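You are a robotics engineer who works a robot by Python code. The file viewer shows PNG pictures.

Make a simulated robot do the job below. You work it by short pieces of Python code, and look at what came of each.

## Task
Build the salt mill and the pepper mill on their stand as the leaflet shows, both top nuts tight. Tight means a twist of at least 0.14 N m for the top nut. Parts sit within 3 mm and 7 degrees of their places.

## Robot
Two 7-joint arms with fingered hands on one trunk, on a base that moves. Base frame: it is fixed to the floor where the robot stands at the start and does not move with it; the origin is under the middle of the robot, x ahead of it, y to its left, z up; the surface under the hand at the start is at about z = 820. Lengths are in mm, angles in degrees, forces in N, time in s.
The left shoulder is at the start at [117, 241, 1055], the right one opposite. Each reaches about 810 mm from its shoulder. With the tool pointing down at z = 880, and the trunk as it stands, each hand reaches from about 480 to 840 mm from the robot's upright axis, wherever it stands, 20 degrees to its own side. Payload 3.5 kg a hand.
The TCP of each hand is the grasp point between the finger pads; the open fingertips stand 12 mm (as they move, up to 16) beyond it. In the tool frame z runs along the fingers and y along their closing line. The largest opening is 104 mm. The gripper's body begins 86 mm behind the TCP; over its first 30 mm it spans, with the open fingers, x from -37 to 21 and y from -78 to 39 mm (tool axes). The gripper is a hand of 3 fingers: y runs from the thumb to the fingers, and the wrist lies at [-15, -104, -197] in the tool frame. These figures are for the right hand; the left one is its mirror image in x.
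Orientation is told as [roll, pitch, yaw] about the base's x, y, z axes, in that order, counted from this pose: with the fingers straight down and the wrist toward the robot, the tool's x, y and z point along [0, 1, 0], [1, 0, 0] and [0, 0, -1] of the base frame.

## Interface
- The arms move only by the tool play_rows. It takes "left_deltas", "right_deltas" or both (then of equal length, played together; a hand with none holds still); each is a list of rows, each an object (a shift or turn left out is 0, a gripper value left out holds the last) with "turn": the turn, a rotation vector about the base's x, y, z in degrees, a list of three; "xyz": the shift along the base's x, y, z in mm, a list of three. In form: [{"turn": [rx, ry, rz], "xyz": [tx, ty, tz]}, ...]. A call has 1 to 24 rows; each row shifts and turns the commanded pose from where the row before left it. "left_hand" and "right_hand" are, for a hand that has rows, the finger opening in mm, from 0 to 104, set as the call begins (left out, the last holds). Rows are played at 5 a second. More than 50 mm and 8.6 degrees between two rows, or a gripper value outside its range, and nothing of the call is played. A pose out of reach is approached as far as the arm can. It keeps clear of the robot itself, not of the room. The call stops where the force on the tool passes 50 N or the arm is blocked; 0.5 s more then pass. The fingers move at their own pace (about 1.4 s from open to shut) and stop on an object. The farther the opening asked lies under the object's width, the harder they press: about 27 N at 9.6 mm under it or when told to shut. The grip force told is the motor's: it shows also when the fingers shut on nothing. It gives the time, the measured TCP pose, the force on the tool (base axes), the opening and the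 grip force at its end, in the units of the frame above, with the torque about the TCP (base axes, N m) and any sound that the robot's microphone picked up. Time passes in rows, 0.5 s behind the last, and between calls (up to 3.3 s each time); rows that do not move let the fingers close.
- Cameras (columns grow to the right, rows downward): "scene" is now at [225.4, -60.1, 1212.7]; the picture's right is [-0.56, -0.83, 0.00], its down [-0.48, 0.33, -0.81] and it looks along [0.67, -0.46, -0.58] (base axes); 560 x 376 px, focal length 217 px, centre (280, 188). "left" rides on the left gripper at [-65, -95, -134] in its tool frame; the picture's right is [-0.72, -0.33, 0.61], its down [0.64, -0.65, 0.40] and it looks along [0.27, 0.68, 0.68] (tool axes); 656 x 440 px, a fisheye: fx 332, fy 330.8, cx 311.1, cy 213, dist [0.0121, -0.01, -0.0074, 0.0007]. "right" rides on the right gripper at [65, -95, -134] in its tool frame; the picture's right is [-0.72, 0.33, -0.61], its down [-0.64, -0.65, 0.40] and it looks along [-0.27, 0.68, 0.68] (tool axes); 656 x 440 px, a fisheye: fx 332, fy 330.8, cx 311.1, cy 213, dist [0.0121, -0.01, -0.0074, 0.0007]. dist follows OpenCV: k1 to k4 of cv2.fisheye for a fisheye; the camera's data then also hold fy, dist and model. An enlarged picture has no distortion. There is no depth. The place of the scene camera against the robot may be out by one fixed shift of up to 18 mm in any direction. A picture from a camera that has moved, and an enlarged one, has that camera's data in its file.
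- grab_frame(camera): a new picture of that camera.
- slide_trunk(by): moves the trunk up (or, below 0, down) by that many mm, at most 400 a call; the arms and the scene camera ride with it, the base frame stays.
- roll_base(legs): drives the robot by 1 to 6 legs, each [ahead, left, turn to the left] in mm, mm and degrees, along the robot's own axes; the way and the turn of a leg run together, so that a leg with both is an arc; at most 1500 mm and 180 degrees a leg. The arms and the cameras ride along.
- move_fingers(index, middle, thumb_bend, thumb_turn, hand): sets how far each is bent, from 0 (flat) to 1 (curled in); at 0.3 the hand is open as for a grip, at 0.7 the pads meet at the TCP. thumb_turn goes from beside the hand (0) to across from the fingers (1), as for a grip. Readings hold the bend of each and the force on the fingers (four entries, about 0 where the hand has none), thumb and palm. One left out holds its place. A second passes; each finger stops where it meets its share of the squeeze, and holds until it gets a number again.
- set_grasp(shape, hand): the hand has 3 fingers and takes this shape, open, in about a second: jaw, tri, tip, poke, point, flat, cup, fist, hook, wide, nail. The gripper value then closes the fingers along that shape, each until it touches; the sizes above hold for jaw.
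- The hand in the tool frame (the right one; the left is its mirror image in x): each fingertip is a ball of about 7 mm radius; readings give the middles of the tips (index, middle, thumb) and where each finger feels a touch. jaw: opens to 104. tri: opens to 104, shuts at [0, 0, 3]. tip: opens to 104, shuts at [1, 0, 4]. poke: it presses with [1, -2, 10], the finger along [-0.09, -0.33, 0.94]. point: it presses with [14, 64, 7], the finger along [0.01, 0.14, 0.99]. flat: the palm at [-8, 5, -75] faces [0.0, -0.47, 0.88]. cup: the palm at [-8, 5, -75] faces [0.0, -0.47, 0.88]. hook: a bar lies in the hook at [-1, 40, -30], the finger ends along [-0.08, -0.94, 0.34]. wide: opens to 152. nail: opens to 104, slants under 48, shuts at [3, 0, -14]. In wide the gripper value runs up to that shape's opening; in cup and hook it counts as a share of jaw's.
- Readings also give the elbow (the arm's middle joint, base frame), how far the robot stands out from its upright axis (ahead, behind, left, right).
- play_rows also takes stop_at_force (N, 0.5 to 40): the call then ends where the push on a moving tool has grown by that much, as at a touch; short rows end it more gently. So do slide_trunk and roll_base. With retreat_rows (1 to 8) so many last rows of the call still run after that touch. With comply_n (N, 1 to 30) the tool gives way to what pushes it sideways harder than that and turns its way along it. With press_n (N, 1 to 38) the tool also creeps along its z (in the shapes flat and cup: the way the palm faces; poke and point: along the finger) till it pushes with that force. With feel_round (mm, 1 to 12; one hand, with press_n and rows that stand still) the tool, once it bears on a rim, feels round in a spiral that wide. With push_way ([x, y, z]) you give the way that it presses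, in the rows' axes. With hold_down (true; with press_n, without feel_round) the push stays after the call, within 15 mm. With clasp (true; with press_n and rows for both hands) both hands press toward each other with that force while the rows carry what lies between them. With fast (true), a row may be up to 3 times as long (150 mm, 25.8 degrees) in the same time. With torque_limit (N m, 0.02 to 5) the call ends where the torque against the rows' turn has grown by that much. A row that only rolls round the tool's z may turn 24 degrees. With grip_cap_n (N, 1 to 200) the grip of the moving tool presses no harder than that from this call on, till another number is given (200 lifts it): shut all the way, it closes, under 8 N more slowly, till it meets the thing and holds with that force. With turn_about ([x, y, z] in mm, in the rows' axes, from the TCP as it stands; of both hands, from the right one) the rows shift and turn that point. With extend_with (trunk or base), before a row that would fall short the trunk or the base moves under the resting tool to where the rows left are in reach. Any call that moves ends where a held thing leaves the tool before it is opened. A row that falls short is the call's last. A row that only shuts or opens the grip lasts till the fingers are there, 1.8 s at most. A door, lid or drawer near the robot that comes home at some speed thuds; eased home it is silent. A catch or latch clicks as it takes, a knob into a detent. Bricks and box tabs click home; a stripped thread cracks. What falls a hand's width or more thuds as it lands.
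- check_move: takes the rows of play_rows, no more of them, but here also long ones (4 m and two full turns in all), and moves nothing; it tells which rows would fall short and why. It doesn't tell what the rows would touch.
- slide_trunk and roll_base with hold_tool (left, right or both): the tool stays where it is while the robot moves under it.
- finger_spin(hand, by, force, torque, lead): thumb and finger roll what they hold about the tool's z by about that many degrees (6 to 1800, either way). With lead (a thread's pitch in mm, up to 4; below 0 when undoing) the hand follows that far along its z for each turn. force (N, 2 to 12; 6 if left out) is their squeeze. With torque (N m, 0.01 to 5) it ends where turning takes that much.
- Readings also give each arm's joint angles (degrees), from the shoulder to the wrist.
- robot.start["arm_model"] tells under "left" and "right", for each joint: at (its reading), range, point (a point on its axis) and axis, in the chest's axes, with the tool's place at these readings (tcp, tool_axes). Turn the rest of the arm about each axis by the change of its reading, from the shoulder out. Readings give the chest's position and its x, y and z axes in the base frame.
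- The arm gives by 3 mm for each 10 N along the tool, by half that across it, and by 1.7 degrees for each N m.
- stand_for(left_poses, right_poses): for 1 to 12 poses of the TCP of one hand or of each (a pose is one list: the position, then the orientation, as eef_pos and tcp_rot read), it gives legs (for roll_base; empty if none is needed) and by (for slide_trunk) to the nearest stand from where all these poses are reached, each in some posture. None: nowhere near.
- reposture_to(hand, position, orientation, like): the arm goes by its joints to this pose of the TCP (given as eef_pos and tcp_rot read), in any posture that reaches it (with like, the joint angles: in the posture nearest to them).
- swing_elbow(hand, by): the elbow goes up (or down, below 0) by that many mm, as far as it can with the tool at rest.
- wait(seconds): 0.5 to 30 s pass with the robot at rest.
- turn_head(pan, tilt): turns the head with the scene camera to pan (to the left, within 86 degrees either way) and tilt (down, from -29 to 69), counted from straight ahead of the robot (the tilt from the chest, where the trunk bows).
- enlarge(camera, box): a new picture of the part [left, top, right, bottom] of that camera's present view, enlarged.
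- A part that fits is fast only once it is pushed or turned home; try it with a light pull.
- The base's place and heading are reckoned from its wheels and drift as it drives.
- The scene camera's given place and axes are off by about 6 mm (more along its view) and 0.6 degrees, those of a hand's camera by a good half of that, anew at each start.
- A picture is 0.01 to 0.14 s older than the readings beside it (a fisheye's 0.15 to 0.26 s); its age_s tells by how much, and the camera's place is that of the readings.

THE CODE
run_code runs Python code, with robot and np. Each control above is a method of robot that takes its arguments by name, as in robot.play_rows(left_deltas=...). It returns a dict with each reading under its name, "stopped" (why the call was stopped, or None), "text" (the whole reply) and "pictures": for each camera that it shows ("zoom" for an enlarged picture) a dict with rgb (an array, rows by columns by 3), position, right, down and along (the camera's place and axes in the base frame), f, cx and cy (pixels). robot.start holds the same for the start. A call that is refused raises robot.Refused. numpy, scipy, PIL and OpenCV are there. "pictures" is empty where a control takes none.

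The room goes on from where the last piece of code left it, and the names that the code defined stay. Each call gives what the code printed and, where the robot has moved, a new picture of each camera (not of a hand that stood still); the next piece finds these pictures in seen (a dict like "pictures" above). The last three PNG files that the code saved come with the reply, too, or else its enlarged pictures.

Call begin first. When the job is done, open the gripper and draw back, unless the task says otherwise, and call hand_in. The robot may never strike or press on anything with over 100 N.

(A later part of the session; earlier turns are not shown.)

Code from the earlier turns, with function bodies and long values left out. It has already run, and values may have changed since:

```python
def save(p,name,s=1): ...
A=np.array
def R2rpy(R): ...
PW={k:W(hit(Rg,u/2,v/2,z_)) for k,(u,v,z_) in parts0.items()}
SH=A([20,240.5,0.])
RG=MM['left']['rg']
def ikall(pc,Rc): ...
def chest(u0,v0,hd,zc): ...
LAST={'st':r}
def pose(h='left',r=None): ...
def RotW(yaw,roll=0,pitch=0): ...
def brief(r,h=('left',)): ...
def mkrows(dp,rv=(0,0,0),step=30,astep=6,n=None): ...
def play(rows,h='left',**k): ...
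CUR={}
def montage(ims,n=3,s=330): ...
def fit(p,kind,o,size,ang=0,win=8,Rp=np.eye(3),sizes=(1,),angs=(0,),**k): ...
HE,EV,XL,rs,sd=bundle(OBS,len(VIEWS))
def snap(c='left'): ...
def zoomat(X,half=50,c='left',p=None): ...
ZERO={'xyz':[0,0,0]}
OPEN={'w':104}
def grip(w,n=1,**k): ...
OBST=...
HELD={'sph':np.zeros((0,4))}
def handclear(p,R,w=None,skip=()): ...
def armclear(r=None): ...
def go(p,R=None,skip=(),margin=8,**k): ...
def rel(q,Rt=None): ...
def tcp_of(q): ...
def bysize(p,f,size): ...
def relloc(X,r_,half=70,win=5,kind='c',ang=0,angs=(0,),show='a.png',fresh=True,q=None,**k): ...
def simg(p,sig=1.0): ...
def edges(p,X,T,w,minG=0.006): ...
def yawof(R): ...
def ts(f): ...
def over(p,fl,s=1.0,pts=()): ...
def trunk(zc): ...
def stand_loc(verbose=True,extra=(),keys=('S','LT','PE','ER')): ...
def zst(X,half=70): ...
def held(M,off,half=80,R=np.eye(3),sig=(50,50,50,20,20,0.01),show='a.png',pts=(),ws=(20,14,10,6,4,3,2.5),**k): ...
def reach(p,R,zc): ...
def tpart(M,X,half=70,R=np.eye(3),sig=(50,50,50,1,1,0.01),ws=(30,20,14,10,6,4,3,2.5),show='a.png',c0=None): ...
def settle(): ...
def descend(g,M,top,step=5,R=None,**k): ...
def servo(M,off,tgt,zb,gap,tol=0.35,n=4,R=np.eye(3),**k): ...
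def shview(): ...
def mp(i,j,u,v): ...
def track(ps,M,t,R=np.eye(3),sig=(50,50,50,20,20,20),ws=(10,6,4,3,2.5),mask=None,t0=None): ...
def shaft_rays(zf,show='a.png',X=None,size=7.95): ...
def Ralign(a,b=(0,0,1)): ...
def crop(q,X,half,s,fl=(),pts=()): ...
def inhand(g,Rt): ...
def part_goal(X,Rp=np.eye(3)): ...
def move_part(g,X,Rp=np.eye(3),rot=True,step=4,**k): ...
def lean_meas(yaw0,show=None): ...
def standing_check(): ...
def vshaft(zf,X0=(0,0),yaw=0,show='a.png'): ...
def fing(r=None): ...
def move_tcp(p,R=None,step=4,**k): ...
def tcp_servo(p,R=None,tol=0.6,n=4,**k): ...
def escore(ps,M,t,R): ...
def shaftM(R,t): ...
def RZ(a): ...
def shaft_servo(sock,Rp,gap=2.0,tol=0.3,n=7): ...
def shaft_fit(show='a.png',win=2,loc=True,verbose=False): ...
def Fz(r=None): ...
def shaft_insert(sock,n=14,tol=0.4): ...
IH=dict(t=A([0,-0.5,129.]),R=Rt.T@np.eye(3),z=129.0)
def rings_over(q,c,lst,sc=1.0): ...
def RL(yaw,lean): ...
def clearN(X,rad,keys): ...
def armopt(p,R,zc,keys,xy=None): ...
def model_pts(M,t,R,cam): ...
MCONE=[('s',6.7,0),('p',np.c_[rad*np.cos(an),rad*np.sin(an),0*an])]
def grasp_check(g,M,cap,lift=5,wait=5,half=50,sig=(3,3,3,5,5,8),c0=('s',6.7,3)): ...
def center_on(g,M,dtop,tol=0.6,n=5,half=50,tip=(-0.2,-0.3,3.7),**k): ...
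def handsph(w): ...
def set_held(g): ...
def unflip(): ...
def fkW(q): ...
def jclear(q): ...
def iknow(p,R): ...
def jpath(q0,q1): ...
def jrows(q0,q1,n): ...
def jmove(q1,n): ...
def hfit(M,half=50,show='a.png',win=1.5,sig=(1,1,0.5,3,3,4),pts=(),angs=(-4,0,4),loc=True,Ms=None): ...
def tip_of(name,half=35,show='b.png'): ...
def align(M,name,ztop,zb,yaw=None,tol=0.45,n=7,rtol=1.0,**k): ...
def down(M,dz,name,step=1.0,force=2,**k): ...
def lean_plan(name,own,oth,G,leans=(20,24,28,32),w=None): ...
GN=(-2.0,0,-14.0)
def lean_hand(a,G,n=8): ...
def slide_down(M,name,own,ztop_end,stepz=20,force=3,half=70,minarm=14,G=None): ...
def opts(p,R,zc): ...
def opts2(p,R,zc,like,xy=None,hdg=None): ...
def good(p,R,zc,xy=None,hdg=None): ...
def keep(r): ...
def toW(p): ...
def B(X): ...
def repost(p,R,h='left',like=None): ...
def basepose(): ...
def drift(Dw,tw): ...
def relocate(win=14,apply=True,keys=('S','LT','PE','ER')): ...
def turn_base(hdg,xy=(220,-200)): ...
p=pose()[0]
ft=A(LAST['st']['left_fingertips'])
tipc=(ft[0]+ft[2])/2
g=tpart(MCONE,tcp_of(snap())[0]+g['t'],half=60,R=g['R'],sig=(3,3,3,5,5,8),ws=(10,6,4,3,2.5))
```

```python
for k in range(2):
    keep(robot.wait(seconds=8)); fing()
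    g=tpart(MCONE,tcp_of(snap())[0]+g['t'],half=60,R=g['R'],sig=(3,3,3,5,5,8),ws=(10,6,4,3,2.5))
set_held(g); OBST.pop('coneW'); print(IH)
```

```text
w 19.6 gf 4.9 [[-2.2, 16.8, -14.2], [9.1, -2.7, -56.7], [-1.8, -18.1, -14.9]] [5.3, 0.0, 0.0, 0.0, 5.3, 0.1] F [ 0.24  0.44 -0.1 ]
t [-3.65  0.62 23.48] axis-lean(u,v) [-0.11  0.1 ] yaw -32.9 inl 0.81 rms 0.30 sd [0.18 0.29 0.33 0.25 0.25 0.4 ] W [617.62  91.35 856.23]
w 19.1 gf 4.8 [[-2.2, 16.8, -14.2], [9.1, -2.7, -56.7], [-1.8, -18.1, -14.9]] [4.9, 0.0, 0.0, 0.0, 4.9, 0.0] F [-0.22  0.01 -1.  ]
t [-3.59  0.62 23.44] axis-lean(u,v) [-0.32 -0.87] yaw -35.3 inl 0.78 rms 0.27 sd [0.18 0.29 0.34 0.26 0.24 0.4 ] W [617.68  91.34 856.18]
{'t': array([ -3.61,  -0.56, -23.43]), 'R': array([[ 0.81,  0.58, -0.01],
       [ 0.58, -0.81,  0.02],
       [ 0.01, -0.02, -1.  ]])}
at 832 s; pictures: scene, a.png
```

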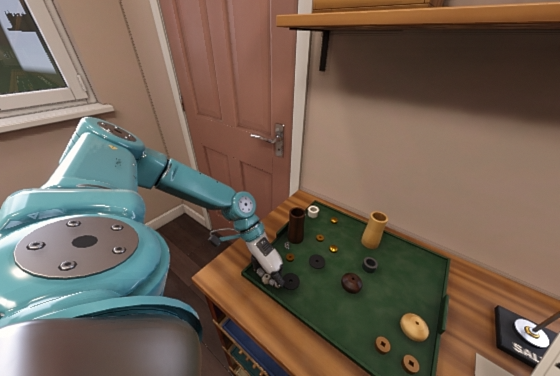

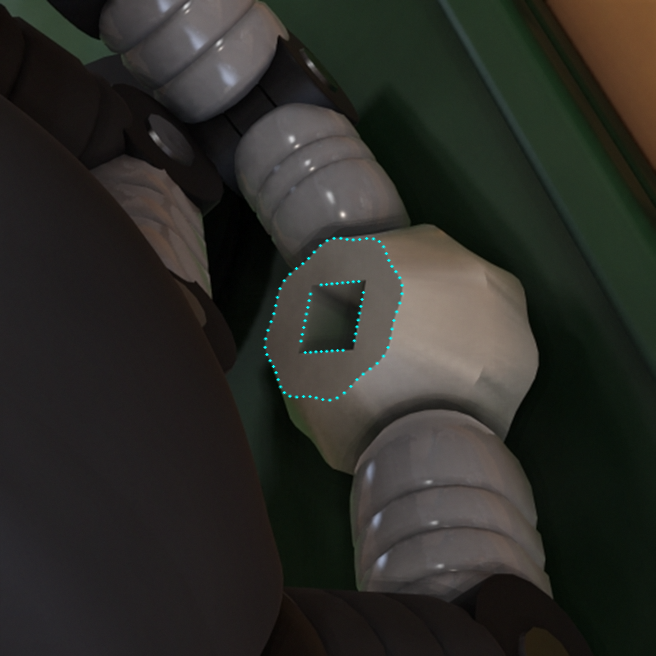

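```python
def qnow(): return A(LAST['st']['left_joint angles'])
p=pose()[0]
r=go((p[0],p[1],900),step=8,margin=0); r=go((680,160,1040),RotW(-60),step=15); print(qnow())
r=go((700,185,1045),RotW(-35),step=15); print(qnow()); fing()
r=turn_base(-61.7); fing(); settle(); relocate(); stand_loc(); brief(LAST['st'])
g=hfit(MCONE,loc=False); print(ts(g),IH['t'])
```

```text
[ 83.1 109.1 -79.8 108.6 121.9 -61.  -51.8]
[ 77.7 113.2 -75.7 113.  108.8 -50.  -22.7]
w 19.1 gf 5.0 [[-2.2, 16.8, -14.2], [9.1, -2.7, -56.7], [-3.4, -17.9, -15.1]] [4.9, 0.1, 0.0, 0.0, 4.8, 0.1] F [-0.33  0.95 -0.5 ]
base (array([ 219.19, -204.09,    0.  ]), np.float64(-61.400000000000006)) None
w 19.1 gf 5.0 [[-2.2, 16.8, -14.2], [9.1, -2.7, -56.7], [-3.4, -17.9, -15.1]] [4.7, 0.1, 0.0, 0.1, 4.6, 0.1] F [-0.42 -0.75  0.2 ]
relocate ['S', 'LT', 'PE', 'ER'] seen-true [2.3  3.58 0.  ] fix [ 0.03  1.01 -0.43]
loc ['S', 'LT', 'PE', 'ER'] dx [-0.23 -0.21  0.53  0.    0.02  0.05] maxres 0.32 TCP [ 834.1  -264.79 1044.71] [  0.24   0.32 -79.69]
t 842.2 stopped None
left W [ 833.41 -264.33 1042.6 ] [  0.3    0.3  -79.73] F [-0.29  0.64  0.1 ] T [0.01, -0.02, -0.04] w 18.4 gf 5.2 elb [ 674.21   71.81 1267.3 ] q [77.7, 113.2, -75.7, 113.0, 108.8, -50.0, -22.9]
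t [ 830.41 -264.22 1067.71] axis-lean(u,v) [-0.44  0.29] yaw -23.3 inl 0.88 rms 0.34 sd [0.16 0.18 0.24 0.21 0.2  0.33] [ -3.43  -1.35 -23.01]
at 842 s; pictures: scene, right, left, a.png
```

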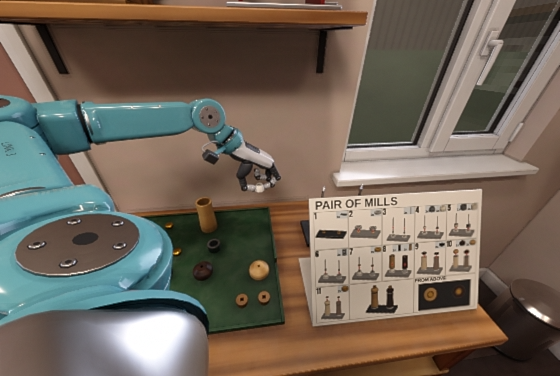

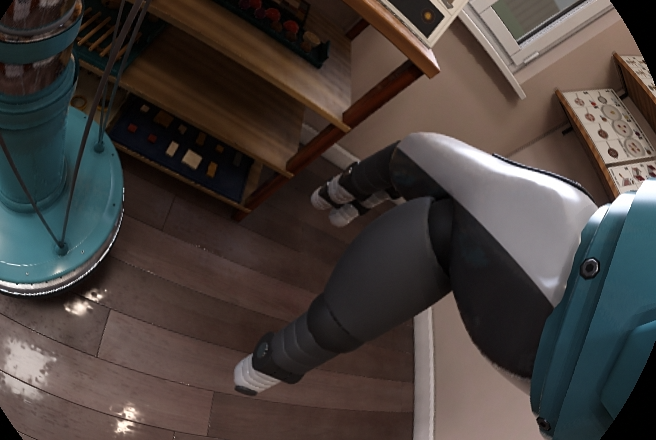

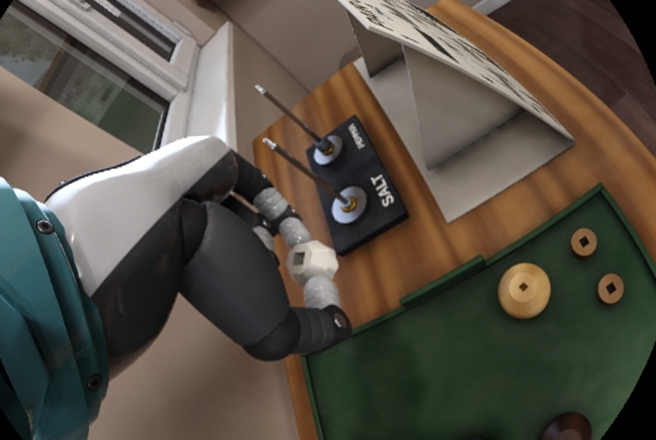

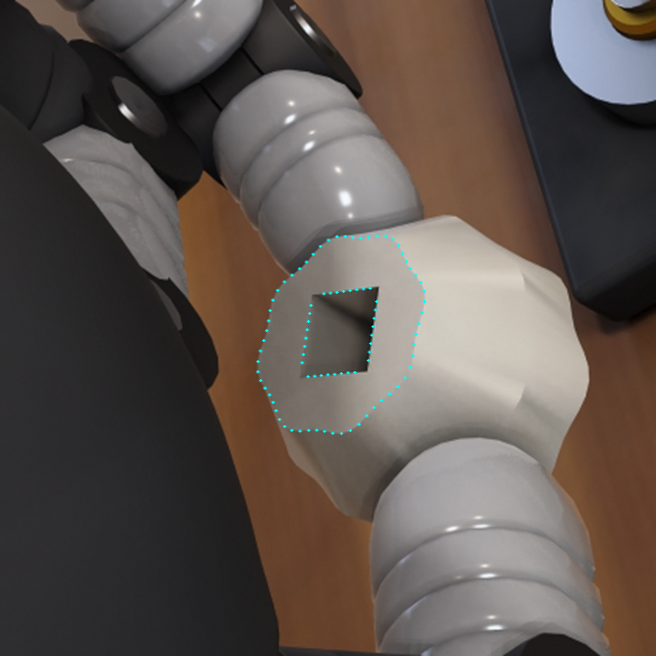

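```python
r=trunk(1200)
r=go((870,-410,1042),RotW(-54.5),step=12); settle(); stand_loc(); print(tip_of('salt'))
Rt=RotW(-54.5); tgt=A([*XL['salt'][:2],1050])-Rt@IH['t']
r=go(tgt,Rt,step=8,skip=('shS',)); print(qnow())
g=align(MCONE,'salt',1036.0,16.7,yaw=2); print(tip_of('salt'))
```

```text
loc ['S', 'LT', 'PE', 'ER'] dx [ 0.15 -1.32  0.23  0.07  0.   -0.04] maxres 0.11 TCP [ 869.61 -411.86 1042.48] [ -0.16   0.08 -54.4 ]
(array([ 878.57, -456.22, 1013.4 ]), 0.4583333333333333)
[ 73.6  75.4 -55.9  96.3  68.8 -68.2  27.8]
  bottom err [ 3.05 -2.11 15.09] rot [0.06 0.26 0.24] inl 0.95 F [-0.94 -0.1  -0.2 ]
  bottom err [-0.32  0.89 -0.18] rot [0.14 0.25 0.27] inl 0.95 F [-0.05 -0.13  0.8 ]
  bottom err [-0.33  0.95 -0.07] rot [0.14 0.28 0.36] inl 0.93 F [ 0.31 -0.19  1.3 ]
  bottom err [-0.69 -0.26  0.08] rot [0.13 0.3  0.26] inl 0.93 F [-0.28  0.86  0.  ]
  bottom err [-0.71 -0.21  0.04] rot [0.09 0.27 0.3 ] inl 0.95 F [ 0.8 -0.3 -0.2]
  bottom err [-0.2   0.   -0.18] rot [0.15 0.22 0.26] inl 0.93 F [-0.03  0.31 -0.3 ]
(array([ 875.98, -455.33, 1013.4 ]), 0.34375)
at 856 s; pictures: scene, right, left, a.png, b.png
```

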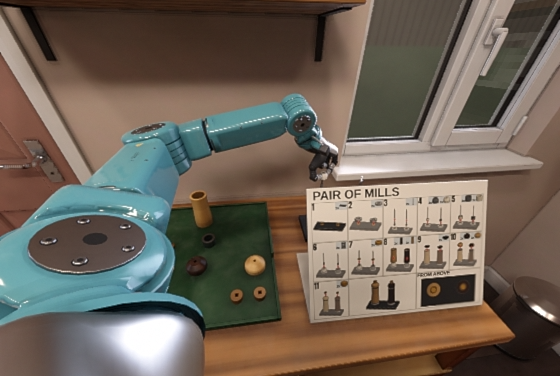

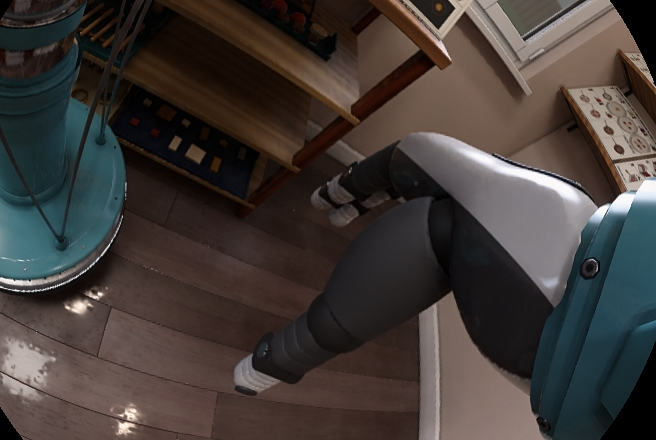

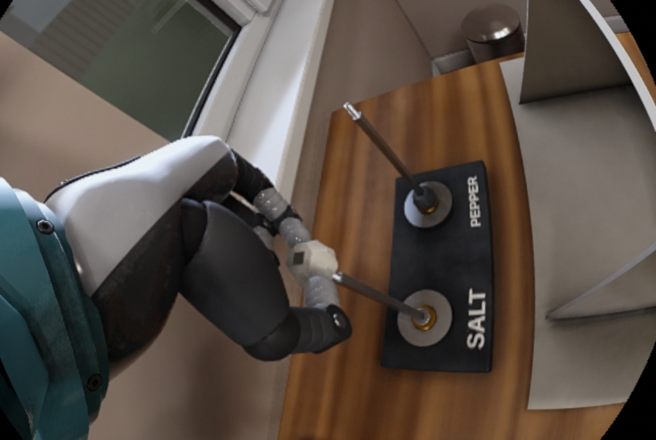

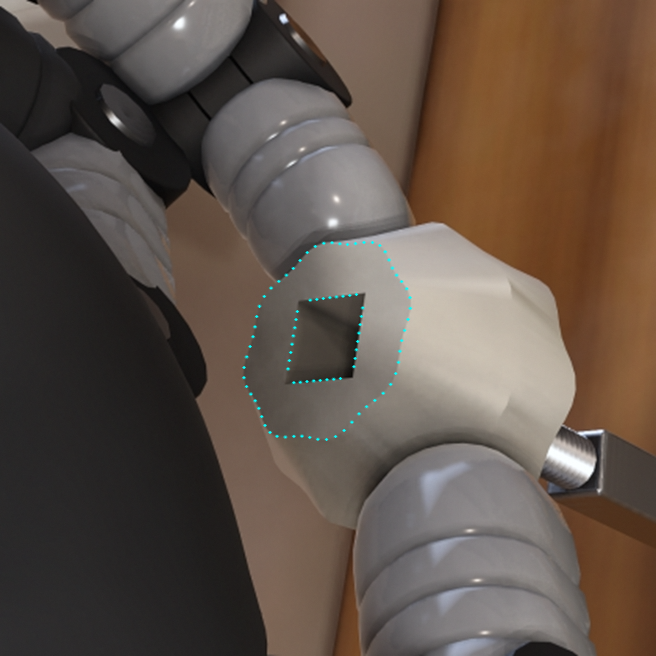

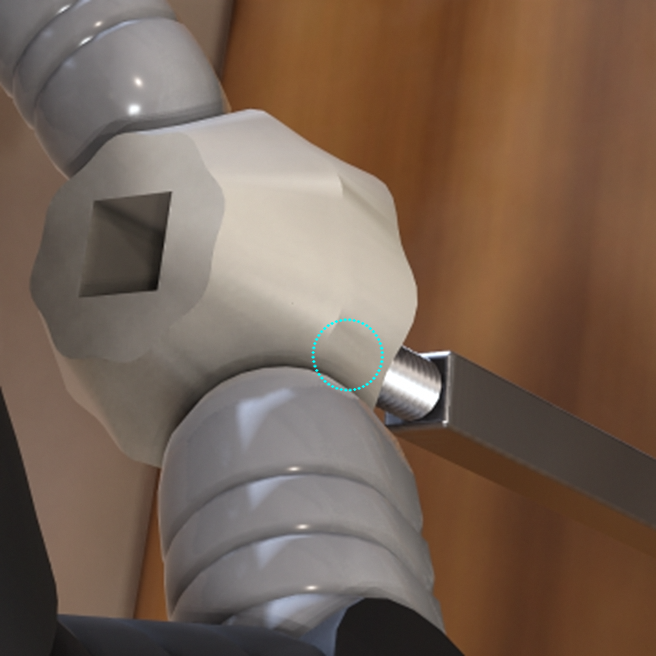

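```python
g=down(MCONE,14,'salt')
if not LAST['st']['stopped'] and abs(Fz()[2])<1.6:
    g=align(MCONE,'salt',g['t'][2],16.7,yaw=2,n=4)
    g=down(MCONE,16,'salt',show='b.png')
    if g['t'][2]<1010: g=down(MCONE,8,'salt',show='c.png')
```

```text
top [   1.3    -0.39 1021.08] lean [ 0.81 -1.81] yaw -0.6 inl 0.91 F [0.02 0.67 0.4 ] in hand [ -3.07  -0.21 -22.93]
  bottom err [1.18 0.09 0.04] rot [-1.82 -0.79  2.62] inl 0.90 F [ 0.51 -0.64 -0.1 ]
  bottom err [ 0.42 -0.4   0.  ] rot [ 1.55  1.33 -0.65] inl 0.93 F [-0.18  1.35  0.5 ]
  bottom err [-1.14 -0.45  0.04] rot [-0.36 -0.8  -2.22] inl 0.93 F [-0.59 -0.16 -0.3 ]
  bottom err [-0.04 -0.03  0.17] rot [-0.28 -0.31 -0.4 ] inl 0.92 F [ 1.25 -0.09 -0.1 ]
  top [   0.56    0.79 1005.72] lean [ 0.15 -0.55] yaw 1.1 inl 0.85 F [ 0.36  0.17 -0.2 ] in hand [ -2.9   -0.31 -22.56]
  top [  0.63   0.79 997.02] lean [ 0.14 -0.56] yaw 1.2 inl 0.77 F [ 0.57 -0.29 -0.6 ] in hand [ -2.85  -0.22 -22.43]
at 872 s; pictures: scene, left, a.png, b.png, c.png
```

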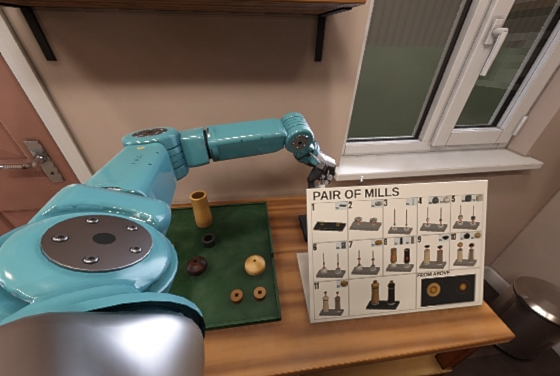

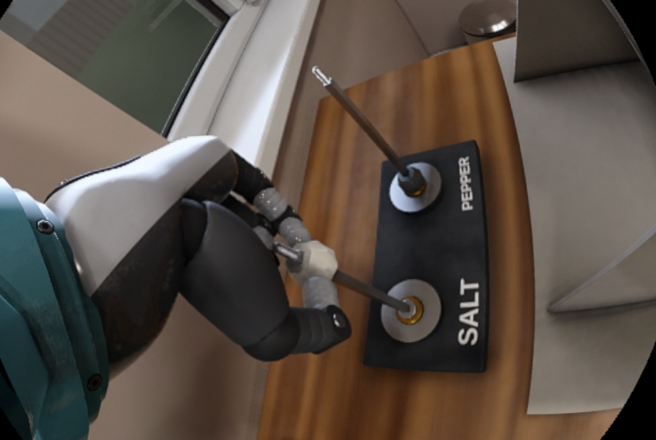

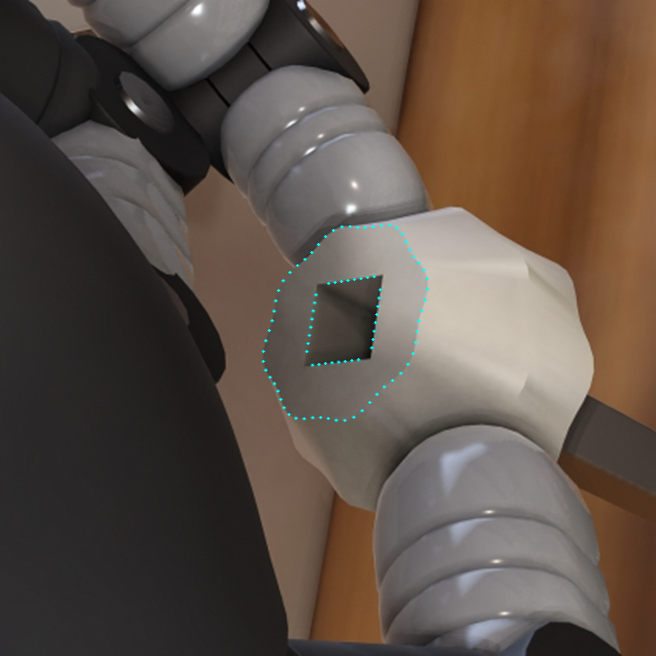

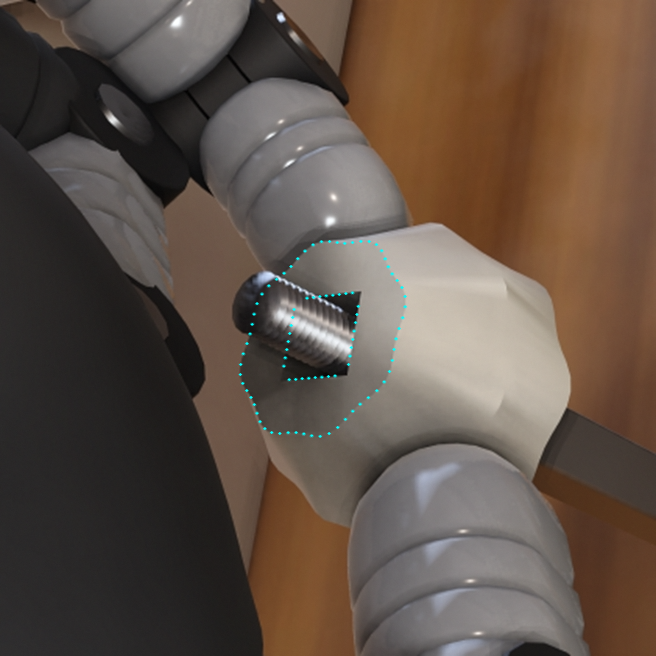

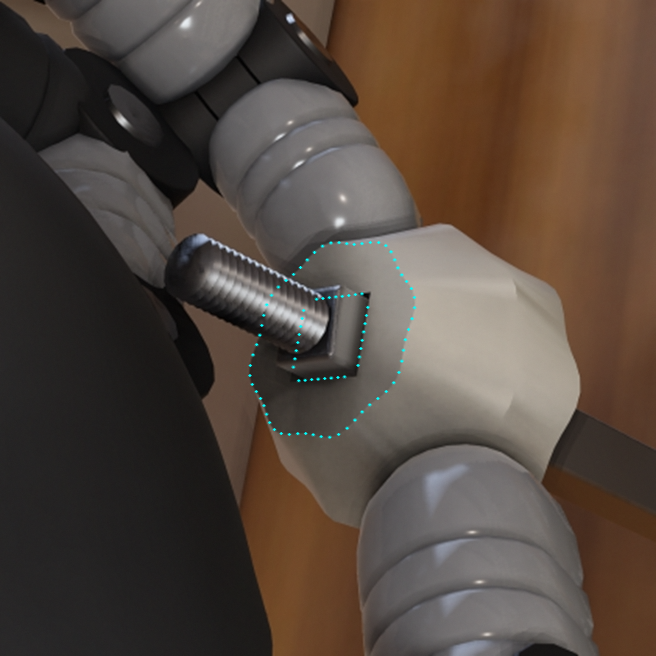

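```python
r=lean_hand(23,GN); fing(); print(R2rpy(CUR['Rt']),CUR['pt']+CUR['Rt']@IH['t'],qnow())
slide_down(MCONE,'salt','shS',882); print(qnow())
```

```text
w 19.1 gf 4.9 [[-3.1, 15.3, -14.3], [9.1, -2.7, -56.7], [-2.0, -19.4, -15.0]] [5.6, 0.1, 0.0, 0.0, 5.5, 0.0] F [-0.15 -0.4  -0.7 ]
[-23.02  -0.79 -54.78] [ 879.4  -456.47  997.39] [ 59.6  79.7 -54.6  87.3  97.4 -45.9  14.7]
  part [  0.04   0.2  976.87] F [ 0.33 -0.73 -0.3 ] w 19.1 arm 117 leaf hand 46 leaf elb [ 755.    -74.33 1162.1 ]
  part [ -0.02   0.15 957.25] F [0.04 1.12 0.5 ] w 19.1 arm 114 leaf hand 43 leaf elb [ 756.62  -76.67 1157.5 ]
  part [  0.11  -0.53 936.53] F [-0.67  0.02  0.  ] w 19.1 arm 108 shS hand 46 leaf elb [ 757.67  -77.29 1151.4 ]
  part [ -0.17   0.93 915.69] F [ 0.36 -0.06  0.1 ] w 19.2 arm 100 shS hand 54 leaf elb [ 757.54  -83.5  1144.9 ]
  part [  0.29   0.66 895.7 ] F [-0.18 -0.08 -0.8 ] w 19.1 arm 95 shS hand 64 leaf elb [ 757.58  -87.67 1136.8 ]
  part [  0.12   0.04 881.87] F [ 0.1   0.27 -1.  ] w 19.2 arm 91 shS hand 65 leaf elb [ 755.96  -88.95 1127.2 ]
[ 53.4  74.  -64.4  79.3 103.7 -30.6   3.9]
at 889 s; pictures: scene, left, a.png
```

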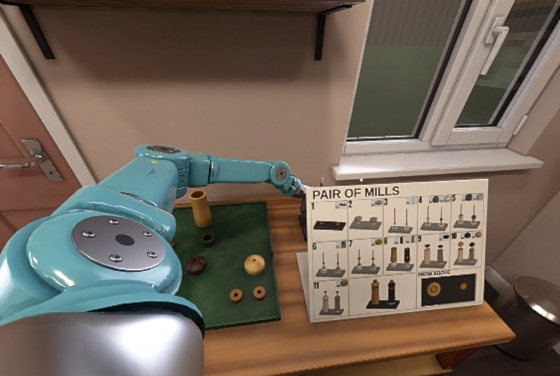

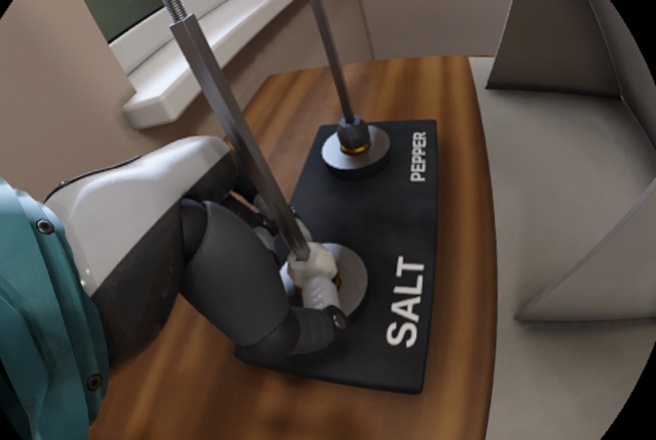

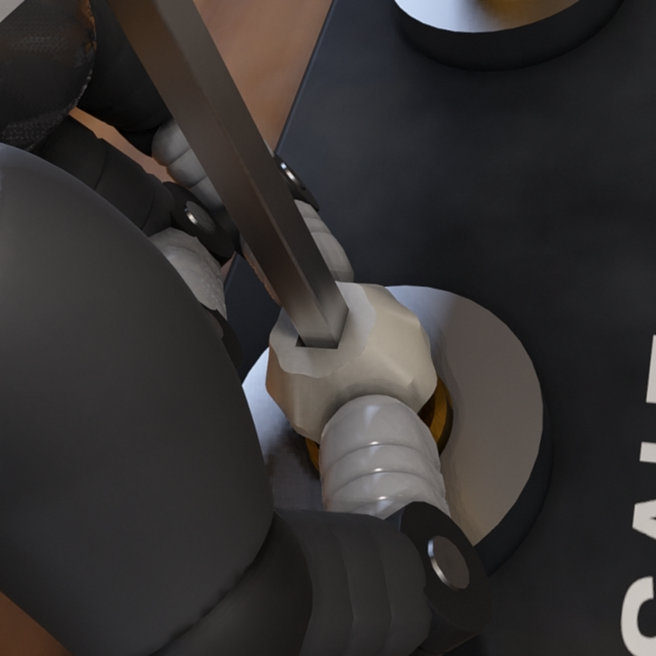

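```python
r=play(mkrows((0,0,-5),step=1),stop_at_force=2); print(Fz())
r=grip(35,4); settle(); fing()
for k in range(3):
    r=play(mkrows((0,0,63),step=7),stop_at_force=3); print(pose()[0],Fz(),armclear(),qnow())
    if r['stopped']: break
r=go((865,-380,1048),RotW(-70),step=15); settle(); stand_loc()
ims=[]
for nm,yw in (('salt',2),('pep',-1)):
    q=zst(A([*XL[nm][:2],870]),35)
    gg=max((track(q,MCONE,A([*XL[nm][:2],876]),RZ(yw+a),sig=(1,1,5,1,1,5)) for a in (0,90)),key=lambda g:g['inl']); print(nm,ts(gg)); ims.append(over(q,[gg]))
save(montage(ims,2,600),'a.png')
```

```text
[-1.58  0.82 -0.4 ]
w 33.7 gf 0.1 [[-0.8, 24.7, -13.6], [9.8, -3.8, -46.5], [-2.3, -24.9, -15.6]] [0.1, 0.0, 0.0, 0.1, 0.1, 0.0] F [-0.26  0.32  0.  ]
[ 875.55 -457.5   917.6 ] [ 0.17 -0.14  0.3 ] (np.float64(109.79723363274599), 'shS') [ 58.   78.1 -61.7  84.7  99.9 -37.4  10.6]
[ 875.77 -458.72  981.2 ] [-0.45  0.02 -0.4 ] (np.float64(124.87110682852186), 'leaf') [ 63.6  80.3 -57.6  87.8  97.8 -46.7  15.4]
[ 876.   -457.29 1043.4 ] [ 0.86  0.28 -0.9 ] (np.float64(135.43427390138868), 'wall') [ 69.8  80.3 -53.1  88.1  96.5 -57.2  18.3]
loc ['S', 'LT', 'PE', 'ER'] dx [-0.74 -0.51  0.9   0.04 -0.05  0.02] maxres 0.15 TCP [ 865.11 -380.86 1048.83] [ -0.1    0.18 -69.89]
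salt t [ 877.9  -456.33  876.63] axis-lean(u,v) [0.25 0.42] yaw 0.1 inl 0.62 rms 0.31 sd [0.27 0.36 0.77 0.56 0.59 0.59]
pep t [ 879.61 -576.14  875.98] axis-lean(u,v) [ 0.06 -0.05] yaw 0.1 inl 0.61 rms 0.30 sd [0.29 0.7  0.82 0.44 0.49 0.8 ]
at 904 s; pictures: scene, left, a.png
```

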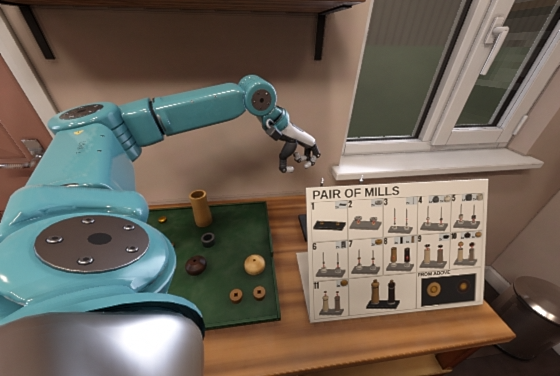

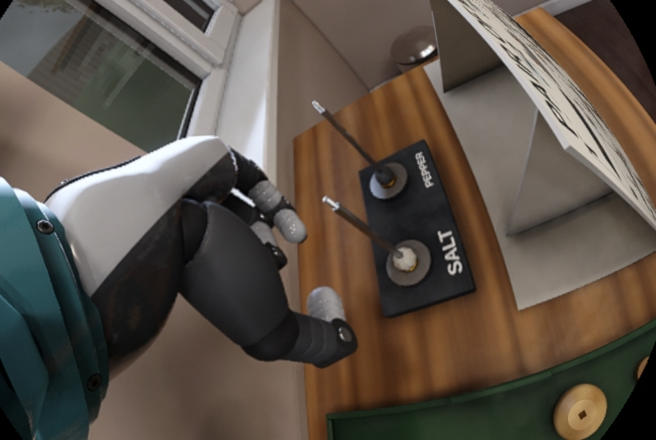

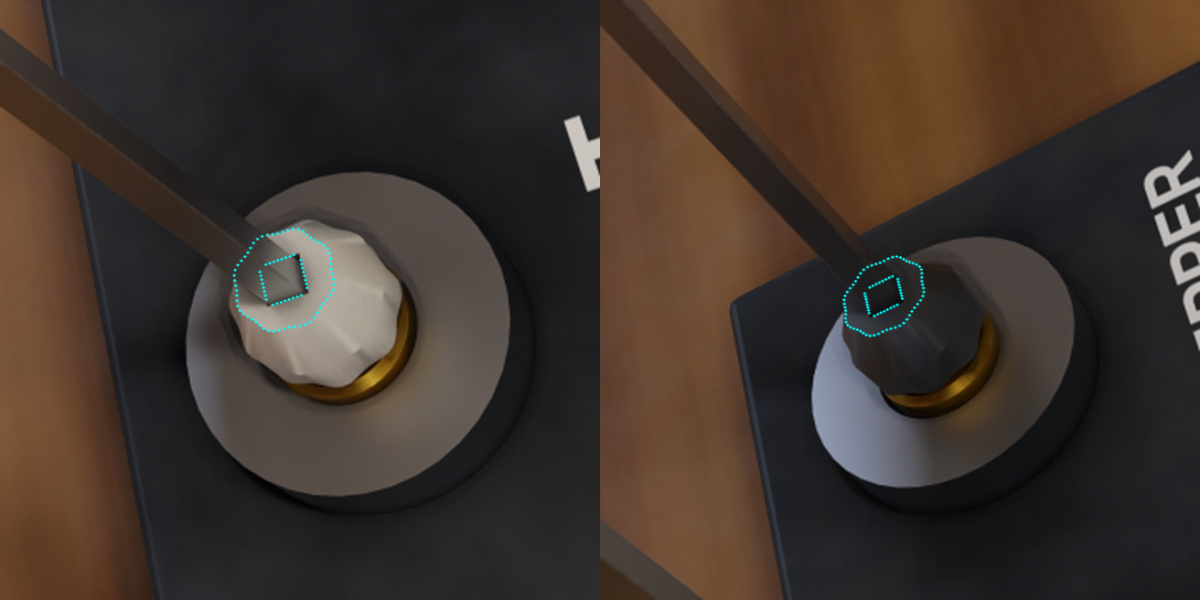

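```python
def armopt2(p,R,zc,keys,xy,hdg):
    c,C=chest(xy[0],xy[1],hdg,zc)
    Q,E,Wr=ikall(C.T@(A(p,float)-c),C.T@R)
    if not len(Q): return -99,None,None
    E=E@C.T+c;Wr=C@Wr+c;S=C@SH+c; t=np.linspace(0,1,12)[None,:,None]
    X=np.concatenate([S+(E[:,None]-S)*t,E[:,None]+(Wr-E[:,None])*t],1); cl=clearN(X,np.r_[np.full(12,58),np.linspace(55,45,12)],keys)
    jm=np.minimum(Q-RG[:,0],RG[:,1]-Q); jm[:,3]=np.minimum(Q[:,3]-20,144-Q[:,3]); jm=jm.min(1); cl=np.where((jm>5)&(Q[:,5]<0),cl,-99); i=cl.argmax()
    return cl[i],E[i],Q[i]
OPEN['shape']='tip'
for xy,hdg in [((220,-200),-61.7),((220,-200),-75),((220,-250),-61.7),((220,-250),-75),((220,-300),-61.7),((220,-300),-75)]:
    out=[]
    for yaw in (-100,-90,-80,-70,-60):
        R=RL(yaw,21); p=A([*XL['pep'][:2],871])-R@A([0,0,4]); hc=handclear(p,R,w=45,skip=('shP','rP'))
        b=max(((armopt2(p,R,zc,('shS',),xy,hdg)[0],zc) for zc in (1050,1100,1150,1200)))
        out.append('y%d hand %.0f %s arm %.0f zc %d'%(yaw,*hc,*b))
    print(xy,hdg,out)
```

```text
(220, -200) -61.7 ['y-100 hand -6 shS arm 6 zc 1050', 'y-90 hand -5 shS arm 20 zc 1050', 'y-80 hand -0 shS arm 20 zc 1100', 'y-70 hand -7 shS arm 11 zc 1100', 'y-60 hand -25 shS arm -2 zc 1050']
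(220, -200) -75 ['y-100 hand -6 shS arm 17 zc 1050', 'y-90 hand -5 shS arm 27 zc 1150', 'y-80 hand -0 shS arm 23 zc 1150', 'y-70 hand -7 shS arm 11 zc 1100', 'y-60 hand -25 shS arm -2 zc 1100']
(220, -250) -61.7 ['y-100 hand -6 shS arm 18 zc 1050', 'y-90 hand -5 shS arm 27 zc 1100', 'y-80 hand -0 shS arm 22 zc 1150', 'y-70 hand -7 shS arm 11 zc 1050', 'y-60 hand -25 shS arm -2 zc 1100']
(220, -250) -75 ['y-100 hand -6 shS arm 29 zc 1150', 'y-90 hand -5 shS arm 32 zc 1150', 'y-80 hand -0 shS arm 24 zc 1200', 'y-70 hand -7 shS arm 11 zc 1200', 'y-60 hand -25 shS arm -2 zc 1100']
(220, -300) -61.7 ['y-100 hand -6 shS arm 22 zc 1050', 'y-90 hand -5 shS arm 31 zc 1150', 'y-80 hand -0 shS arm 24 zc 1150', 'y-70 hand -7 shS arm 11 zc 1100', 'y-60 hand -25 shS arm -2 zc 1100']
(220, -300) -75 ['y-100 hand -6 shS arm 39 zc 1150', 'y-90 hand -5 shS arm 35 zc 1200', 'y-80 hand -0 shS arm 26 zc 1200', 'y-70 hand -7 shS arm 11 zc 1100', 'y-60 hand -25 shS arm -2 zc 1150']
at 904 s; pictures: none, as the robot has not moved
```

```python
def pickplan(name,gz,w,lean,G=(0,0,4),hdgs=(-61.7,-40,-17),yaws=(-100,-80,-60,-40,-20,0,20),zcs=(1150,1200,1280),X=None):
    X=A([*(PW[name][:2] if X is None else X),gz])
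    for yaw in yaws:
        R=RL(yaw,lean); p=X-R@A(G); hc=min(handclear(p+A([0,0,dz]),R,w=w,skip=(name,)) for dz in (0,20,50))
        print('yaw',yaw,'hand %.0f %s'%hc,[(h,max((good(p,R,zc,(220,-200),h)[0],zc) for zc in zcs)) for h in hdgs])
pickplan('burrD',846,56,22); print(); pickplan('burrW',846,56,22)
```

```text
yaw -100 hand -28 bodyL [(-61.7, (28, 1150)), (-40, (32, 1200)), (-17, (-99, 1280))]
yaw -80 hand -15 bodyL [(-61.7, (27, 1150)), (-40, (42, 1200)), (-17, (32, 1150))]
yaw -60 hand 3 bodyL [(-61.7, (22, 1200)), (-40, (47, 1200)), (-17, (51, 1150))]
yaw -40 hand 7 bodyL [(-61.7, (18, 1200)), (-40, (24, 1280)), (-17, (52, 1150))]
yaw -20 hand 13 bodyL [(-61.7, (10, 1200)), (-40, (20, 1150)), (-17, (51, 1200))]
yaw 0 hand 14 headD [(-61.7, (13, 1200)), (-40, (23, 1200)), (-17, (44, 1280))]
yaw 20 hand 14 headD [(-61.7, (14, 1200)), (-40, (13, 1150)), (-17, (49, 1280))]

yaw -100 hand -19 wall [(-61.7, (-99, 1280)), (-40, (-99, 1280)), (-17, (-99, 1280))]
yaw -80 hand 17 wall [(-61.7, (-99, 1280)), (-40, (-99, 1280)), (-17, (-99, 1280))]
yaw -60 hand 28 nut2 [(-61.7, (-99, 1280)), (-40, (-99, 1280)), (-17, (-99, 1280))]
yaw -40 hand 34 nut2 [(-61.7, (-99, 1280)), (-40, (-99, 1280)), (-17, (-99, 1280))]
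yaw -20 hand 39 bodyD [(-61.7, (-3, 1150)), (-40, (18, 1150)), (-17, (23, 1150))]
yaw 0 hand 34 bodyD [(-61.7, (16, 1280)), (-40, (26, 1150)), (-17, (47, 1150))]
yaw 20 hand 8 bodyD [(-61.7, (10, 1280)), (-40, (26, 1150)), (-17, (51, 1150))]
at 904 s; pictures: none, as the robot has not moved
```

```python
OPEN['shape']='tip'; r=keep(robot.set_grasp(shape='tip',hand='left')); r=grip(56,5,grip_cap_n=10)
r=go((850,-320,1045),RotW(-75),step=20)
r=turn_base(-20)
r=go((835,-60,1030),RL(-15,22),step=15); print(qnow())
r=go((839,-117,920),RL(-12,22),step=12); settle(); brief(LAST['st']); fing()
MBURR=[('c',13.3,0,'all'),('c',19.15,0,'all'),('c',19.15,-24.5,'near')]
g=tpart(MBURR,(838,-115,852),half=70,c0=('c',19.15,10))
```

```text
base (array([ 220.48, -200.08,    0.  ]), np.float64(-20.128509418462706)) None
[ 67.4  75.2 -52.1 106.7  79.7 -58.5  42.1]
t 917.9 stopped None
left W [ 838.53 -115.86  920.4 ] [-22.2    0.   -12.03] F [-0.52  0.42 -0.1 ] T [-0.04, -0.04, -0.01] w 55.0 gf 0.0 elb [ 576.26  205.71 1114.2 ] q [59.6, 65.2, -60.4, 105.0, 58.5, -48.3, 57.5]
w 55.0 gf 0.0 [[0.2, 35.1, 4.0], [9.8, -3.8, -46.5], [0.5, -36.2, 2.5]] [0.0, 0.1, 0.0, 0.0, 0.0, 0.0] F [-0.52  0.42 -0.1 ]
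t [  0.08   5.53 -69.91] axis-lean(u,v) [ 0.02 -0.18] yaw 0.0 inl 0.50 rms 0.23 sd [0.15 0.05 0.31 0.21 0.21 0.01] W [ 838.5  -111.88  850.52]
at 918 s; pictures: scene, right, left, a.png
```

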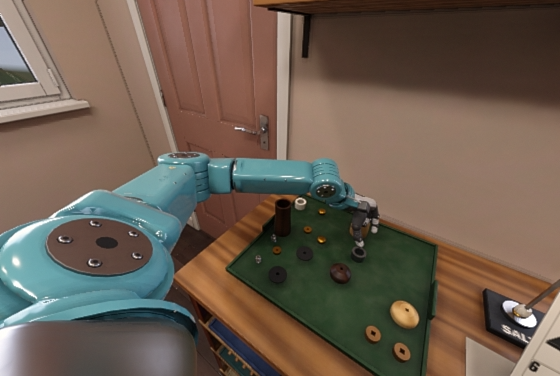

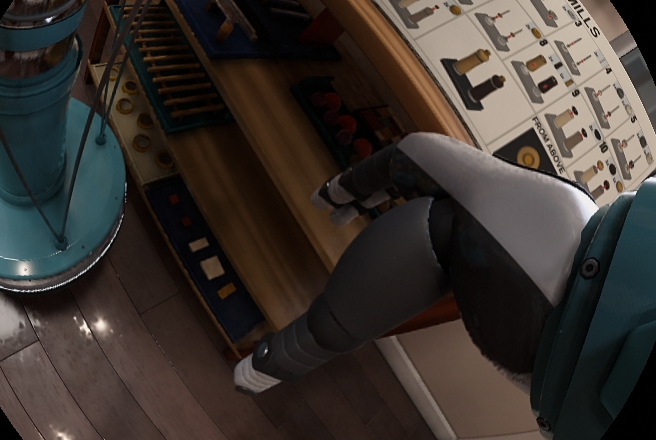

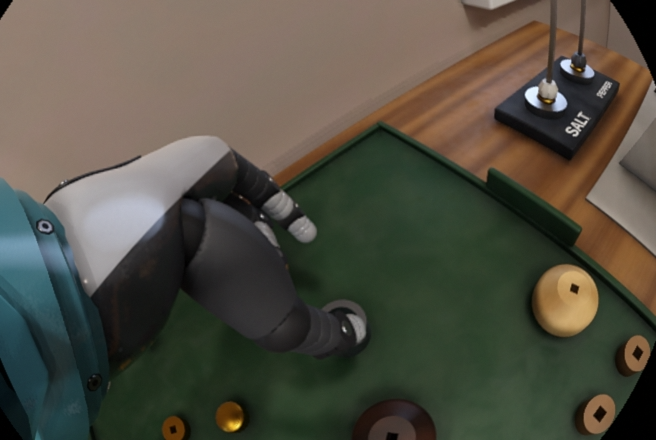

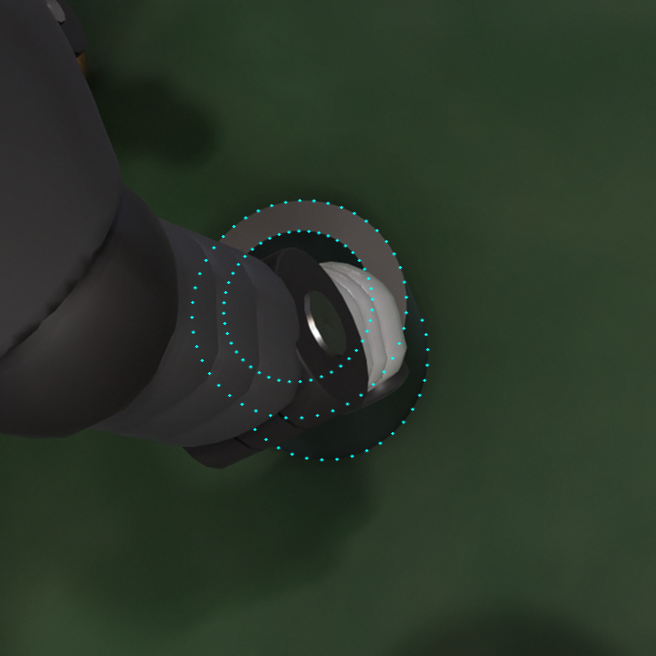

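```python
r=go((838.5,-110.5,872),RL(-12,22),step=8,skip=('burrD',)); settle()
g=tpart(MBURR,g['W'],half=80,c0=('c',19.15,5))
q=CUR['q']
for k,sz in (('c',19.15),('c',13.3)):
    f=fit(q,k,g['t'],sz,win=1.5); print(f['c'],f['size'],f['inl'])
```

```text
t [ -1.06   1.12 -21.5 ] axis-lean(u,v) [-0.11 -0.02] yaw -0.0 inl 0.69 rms 0.23 sd [0.12 0.04 0.22 0.23 0.19 0.01] W [ 838.67 -111.85  850.1 ]
[ -1.07   1.11 -21.5 ] 19.13973703251373 0.65625
[ -1.05   1.13 -21.5 ] 13.328404408081331 0.875
at 920 s; pictures: scene, left, a.png
```

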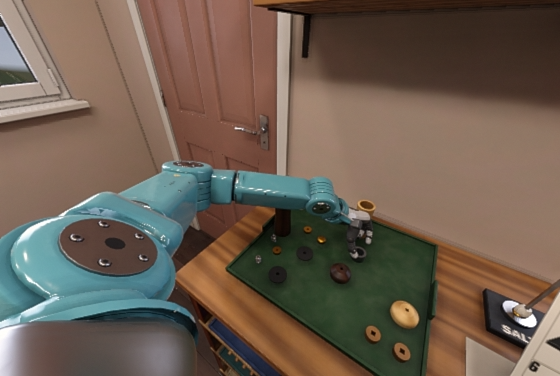

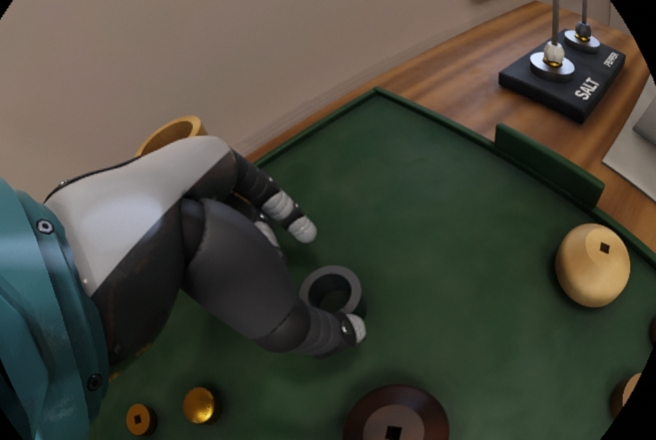

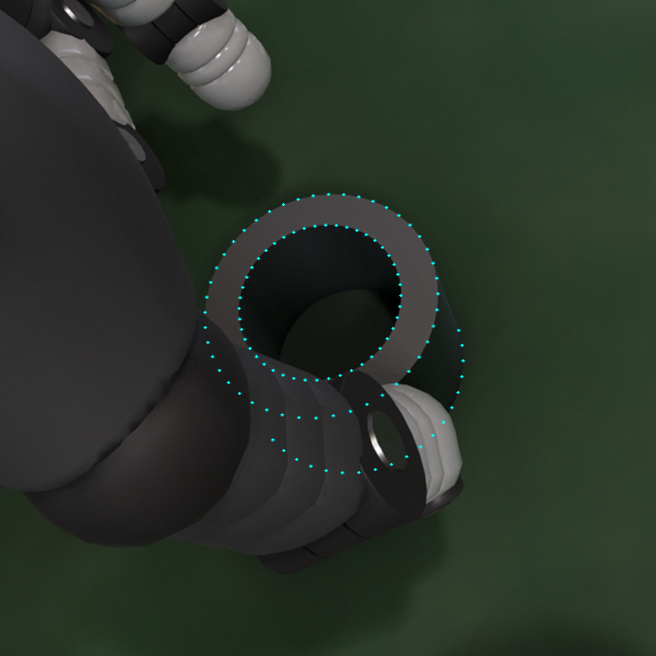

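```python
MBURR=[('c',13.3,0,'all'),('c',19.15,0,'all')]
g=center_on(g,MBURR,7.0,tol=0.7,n=5,half=80,tip=(0.2,-0.5,3.4),sig=(50,50,50,1,1,0.01)); fing()
g=grasp_check(g,MBURR,10,lift=8,wait=5,half=80,sig=(3,3,3,5,5,0.01),c0=('c',19.15,3))
```

```text
off [ -0.34   2.1  -25.28]
t [-0.28 -0.68  3.9 ] axis-lean(u,v) [-0.08  0.03] yaw 0.0 inl 0.90 rms 0.21 sd [0.15 0.03 0.23 0.2  0.2  0.01] W [ 839.55 -110.33  851.81]
  off [0.43 0.29 0.12]
w 55.0 gf 0.0 [[0.2, 35.1, 4.0], [9.8, -3.8, -46.5], [0.5, -36.2, 2.5]] [0.0, 0.0, 0.1, 0.0, 0.0, 0.0] F [ 0.69 -0.78  0.7 ]
w 32.8 gf 10.2 [[-0.7, 22.2, 3.7], [8.6, -3.1, -58.0], [0.1, -24.0, 2.4]] [9.1, 0.1, 0.0, 0.0, 9.3, 0.0] F [ 0.19 -0.9   0.3 ]
t [-0.75 -0.06  4.14] axis-lean(u,v) [-0.05  0.09] yaw 0.0 inl 0.81 rms 0.22 sd [0.15 0.03 0.23 0.22 0.22 0.01] W [ 839.1  -109.73  851.87]
w 32.9 gf 9.8 [[-0.7, 22.2, 3.7], [8.9, -3.2, -59.4], [0.1, -24.0, 2.4]] [9.0, 0.1, 0.2, 0.0, 9.2, 0.0] F [ 0.59  0.16 -1.  ]
t [-0.66 -0.02  4.05] axis-lean(u,v) [0.2  0.01] yaw 0.0 inl 0.82 rms 0.22 sd [0.15 0.03 0.23 0.22 0.22 0.01] W [ 839.48 -108.57  859.72]
w 32.7 gf 9.6 [[-0.7, 22.2, 3.7], [8.9, -3.2, -59.4], [1.1, -24.8, 2.7]] [9.0, 0.0, 0.0, 0.0, 9.3, 0.0] F [ 0.71 -0.11 -1.7 ]
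t [-0.55  0.29  3.92] axis-lean(u,v) [-0.14 -0.13] yaw 0.0 inl 0.82 rms 0.22 sd [0.15 0.03 0.23 0.22 0.22 0.01] W [ 839.59 -108.27  859.48]
at 932 s; pictures: scene, left, a.png
```

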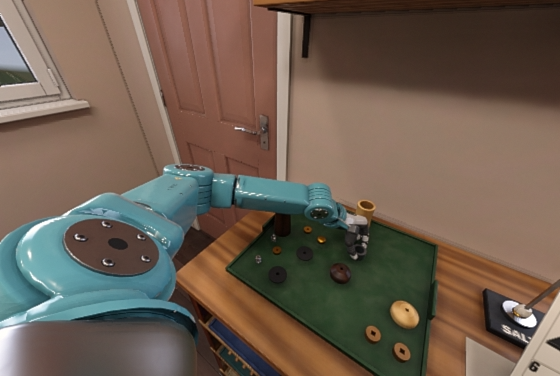

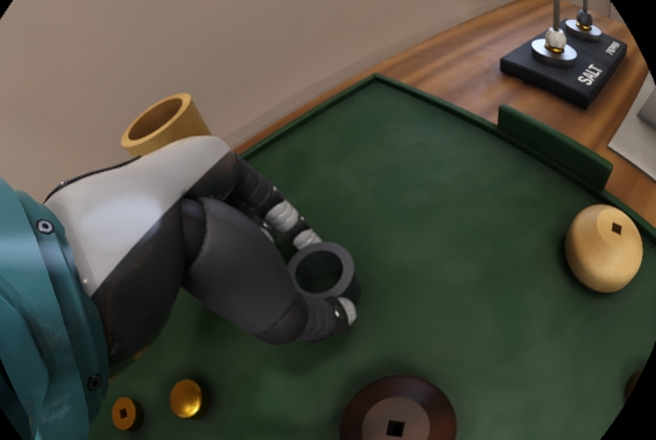

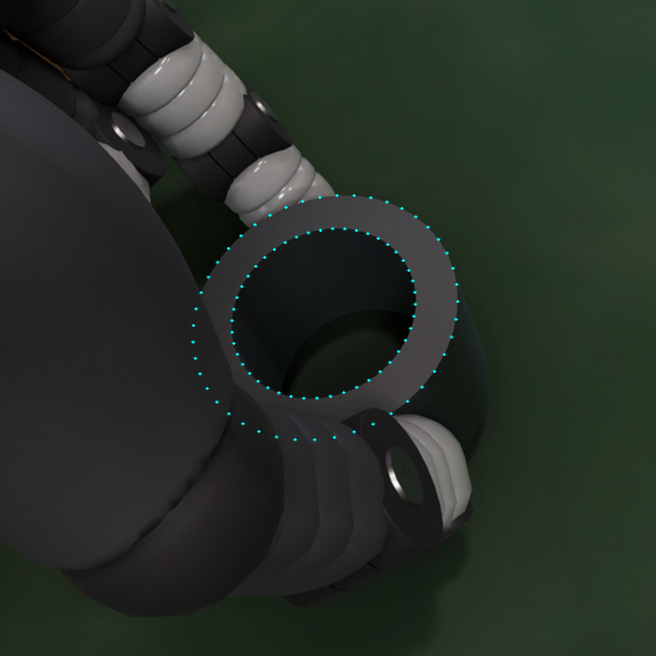

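```python
set_held(g); OBST.pop('burrD')
def held_sph(r,h):
    """spheres round an upright held part (origin at its top), in tool axes"""
    n=max(1,int(np.ceil(h/r))); HELD['sph']=A([[*(IH['t']+IH['R']@A([0,0,-z])),r] for z in np.linspace(min(r,h)/2,h-min(r,h)/2,n)])
def to_stand(lean=0,z=1050,yaw=-80,hdg=-61.7,xy=(220,-200)):
    c,hd=basepose(); D=RZ(hd-hdg); P=c+D@A([615,-60,z]); p=pose()[0]
    if p[2]<z-20: go((p[0],p[1],z-15),step=12,margin=0)
    go(P,D@RL(yaw,lean),step=18); print('q',qnow()); turn_base(hdg,xy); settle(); relocate(); stand_loc(); fing()
held_sph(21,23)
r=go(pose()[0]+A([0,0,40]),step=8,margin=0)
to_stand(22)
g=hfit(MBURR,half=80,loc=False,angs=(0,),sig=(1,1,0.5,3,3,0.01)); print(ts(g),IH['t'],qnow())
```

```text
q [ 68.9 109.5 -65.6  93.6 137.9 -66.8 -34.6]
base (array([ 225.64, -201.02,    0.  ]), np.float64(-63.1285094184627)) None
relocate ['LT', 'PE', 'ER'] seen-true [1.48 2.88 0.  ] fix [-0.18 -0.54 -0.22]
loc ['LT', 'PE', 'ER'] dx [-0.05 -0.29  0.6  -0.03  0.01  0.  ] maxres 0.13 TCP [ 834.78 -277.86 1049.4 ] [-21.83   0.06 -81.62]
w 32.1 gf 9.4 [[-0.7, 22.2, 3.7], [8.9, -3.2, -59.4], [0.0, -25.1, 3.3]] [8.9, 0.0, 0.0, 0.0, 8.9, 0.0] F [-0.2   0.68 -0.8 ]
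t [ 835.38 -277.04 1053.22] axis-lean(u,v) [ 0.77 -0.19] yaw -69.6 inl 0.77 rms 0.27 sd [0.04 0.14 0.22 0.23 0.23 0.01] [-0.76 -0.72 -3.81] [ 68.8 109.5 -65.4  93.5 137.8 -66.8 -34.4]
at 944 s; pictures: scene, right, left, a.png
```

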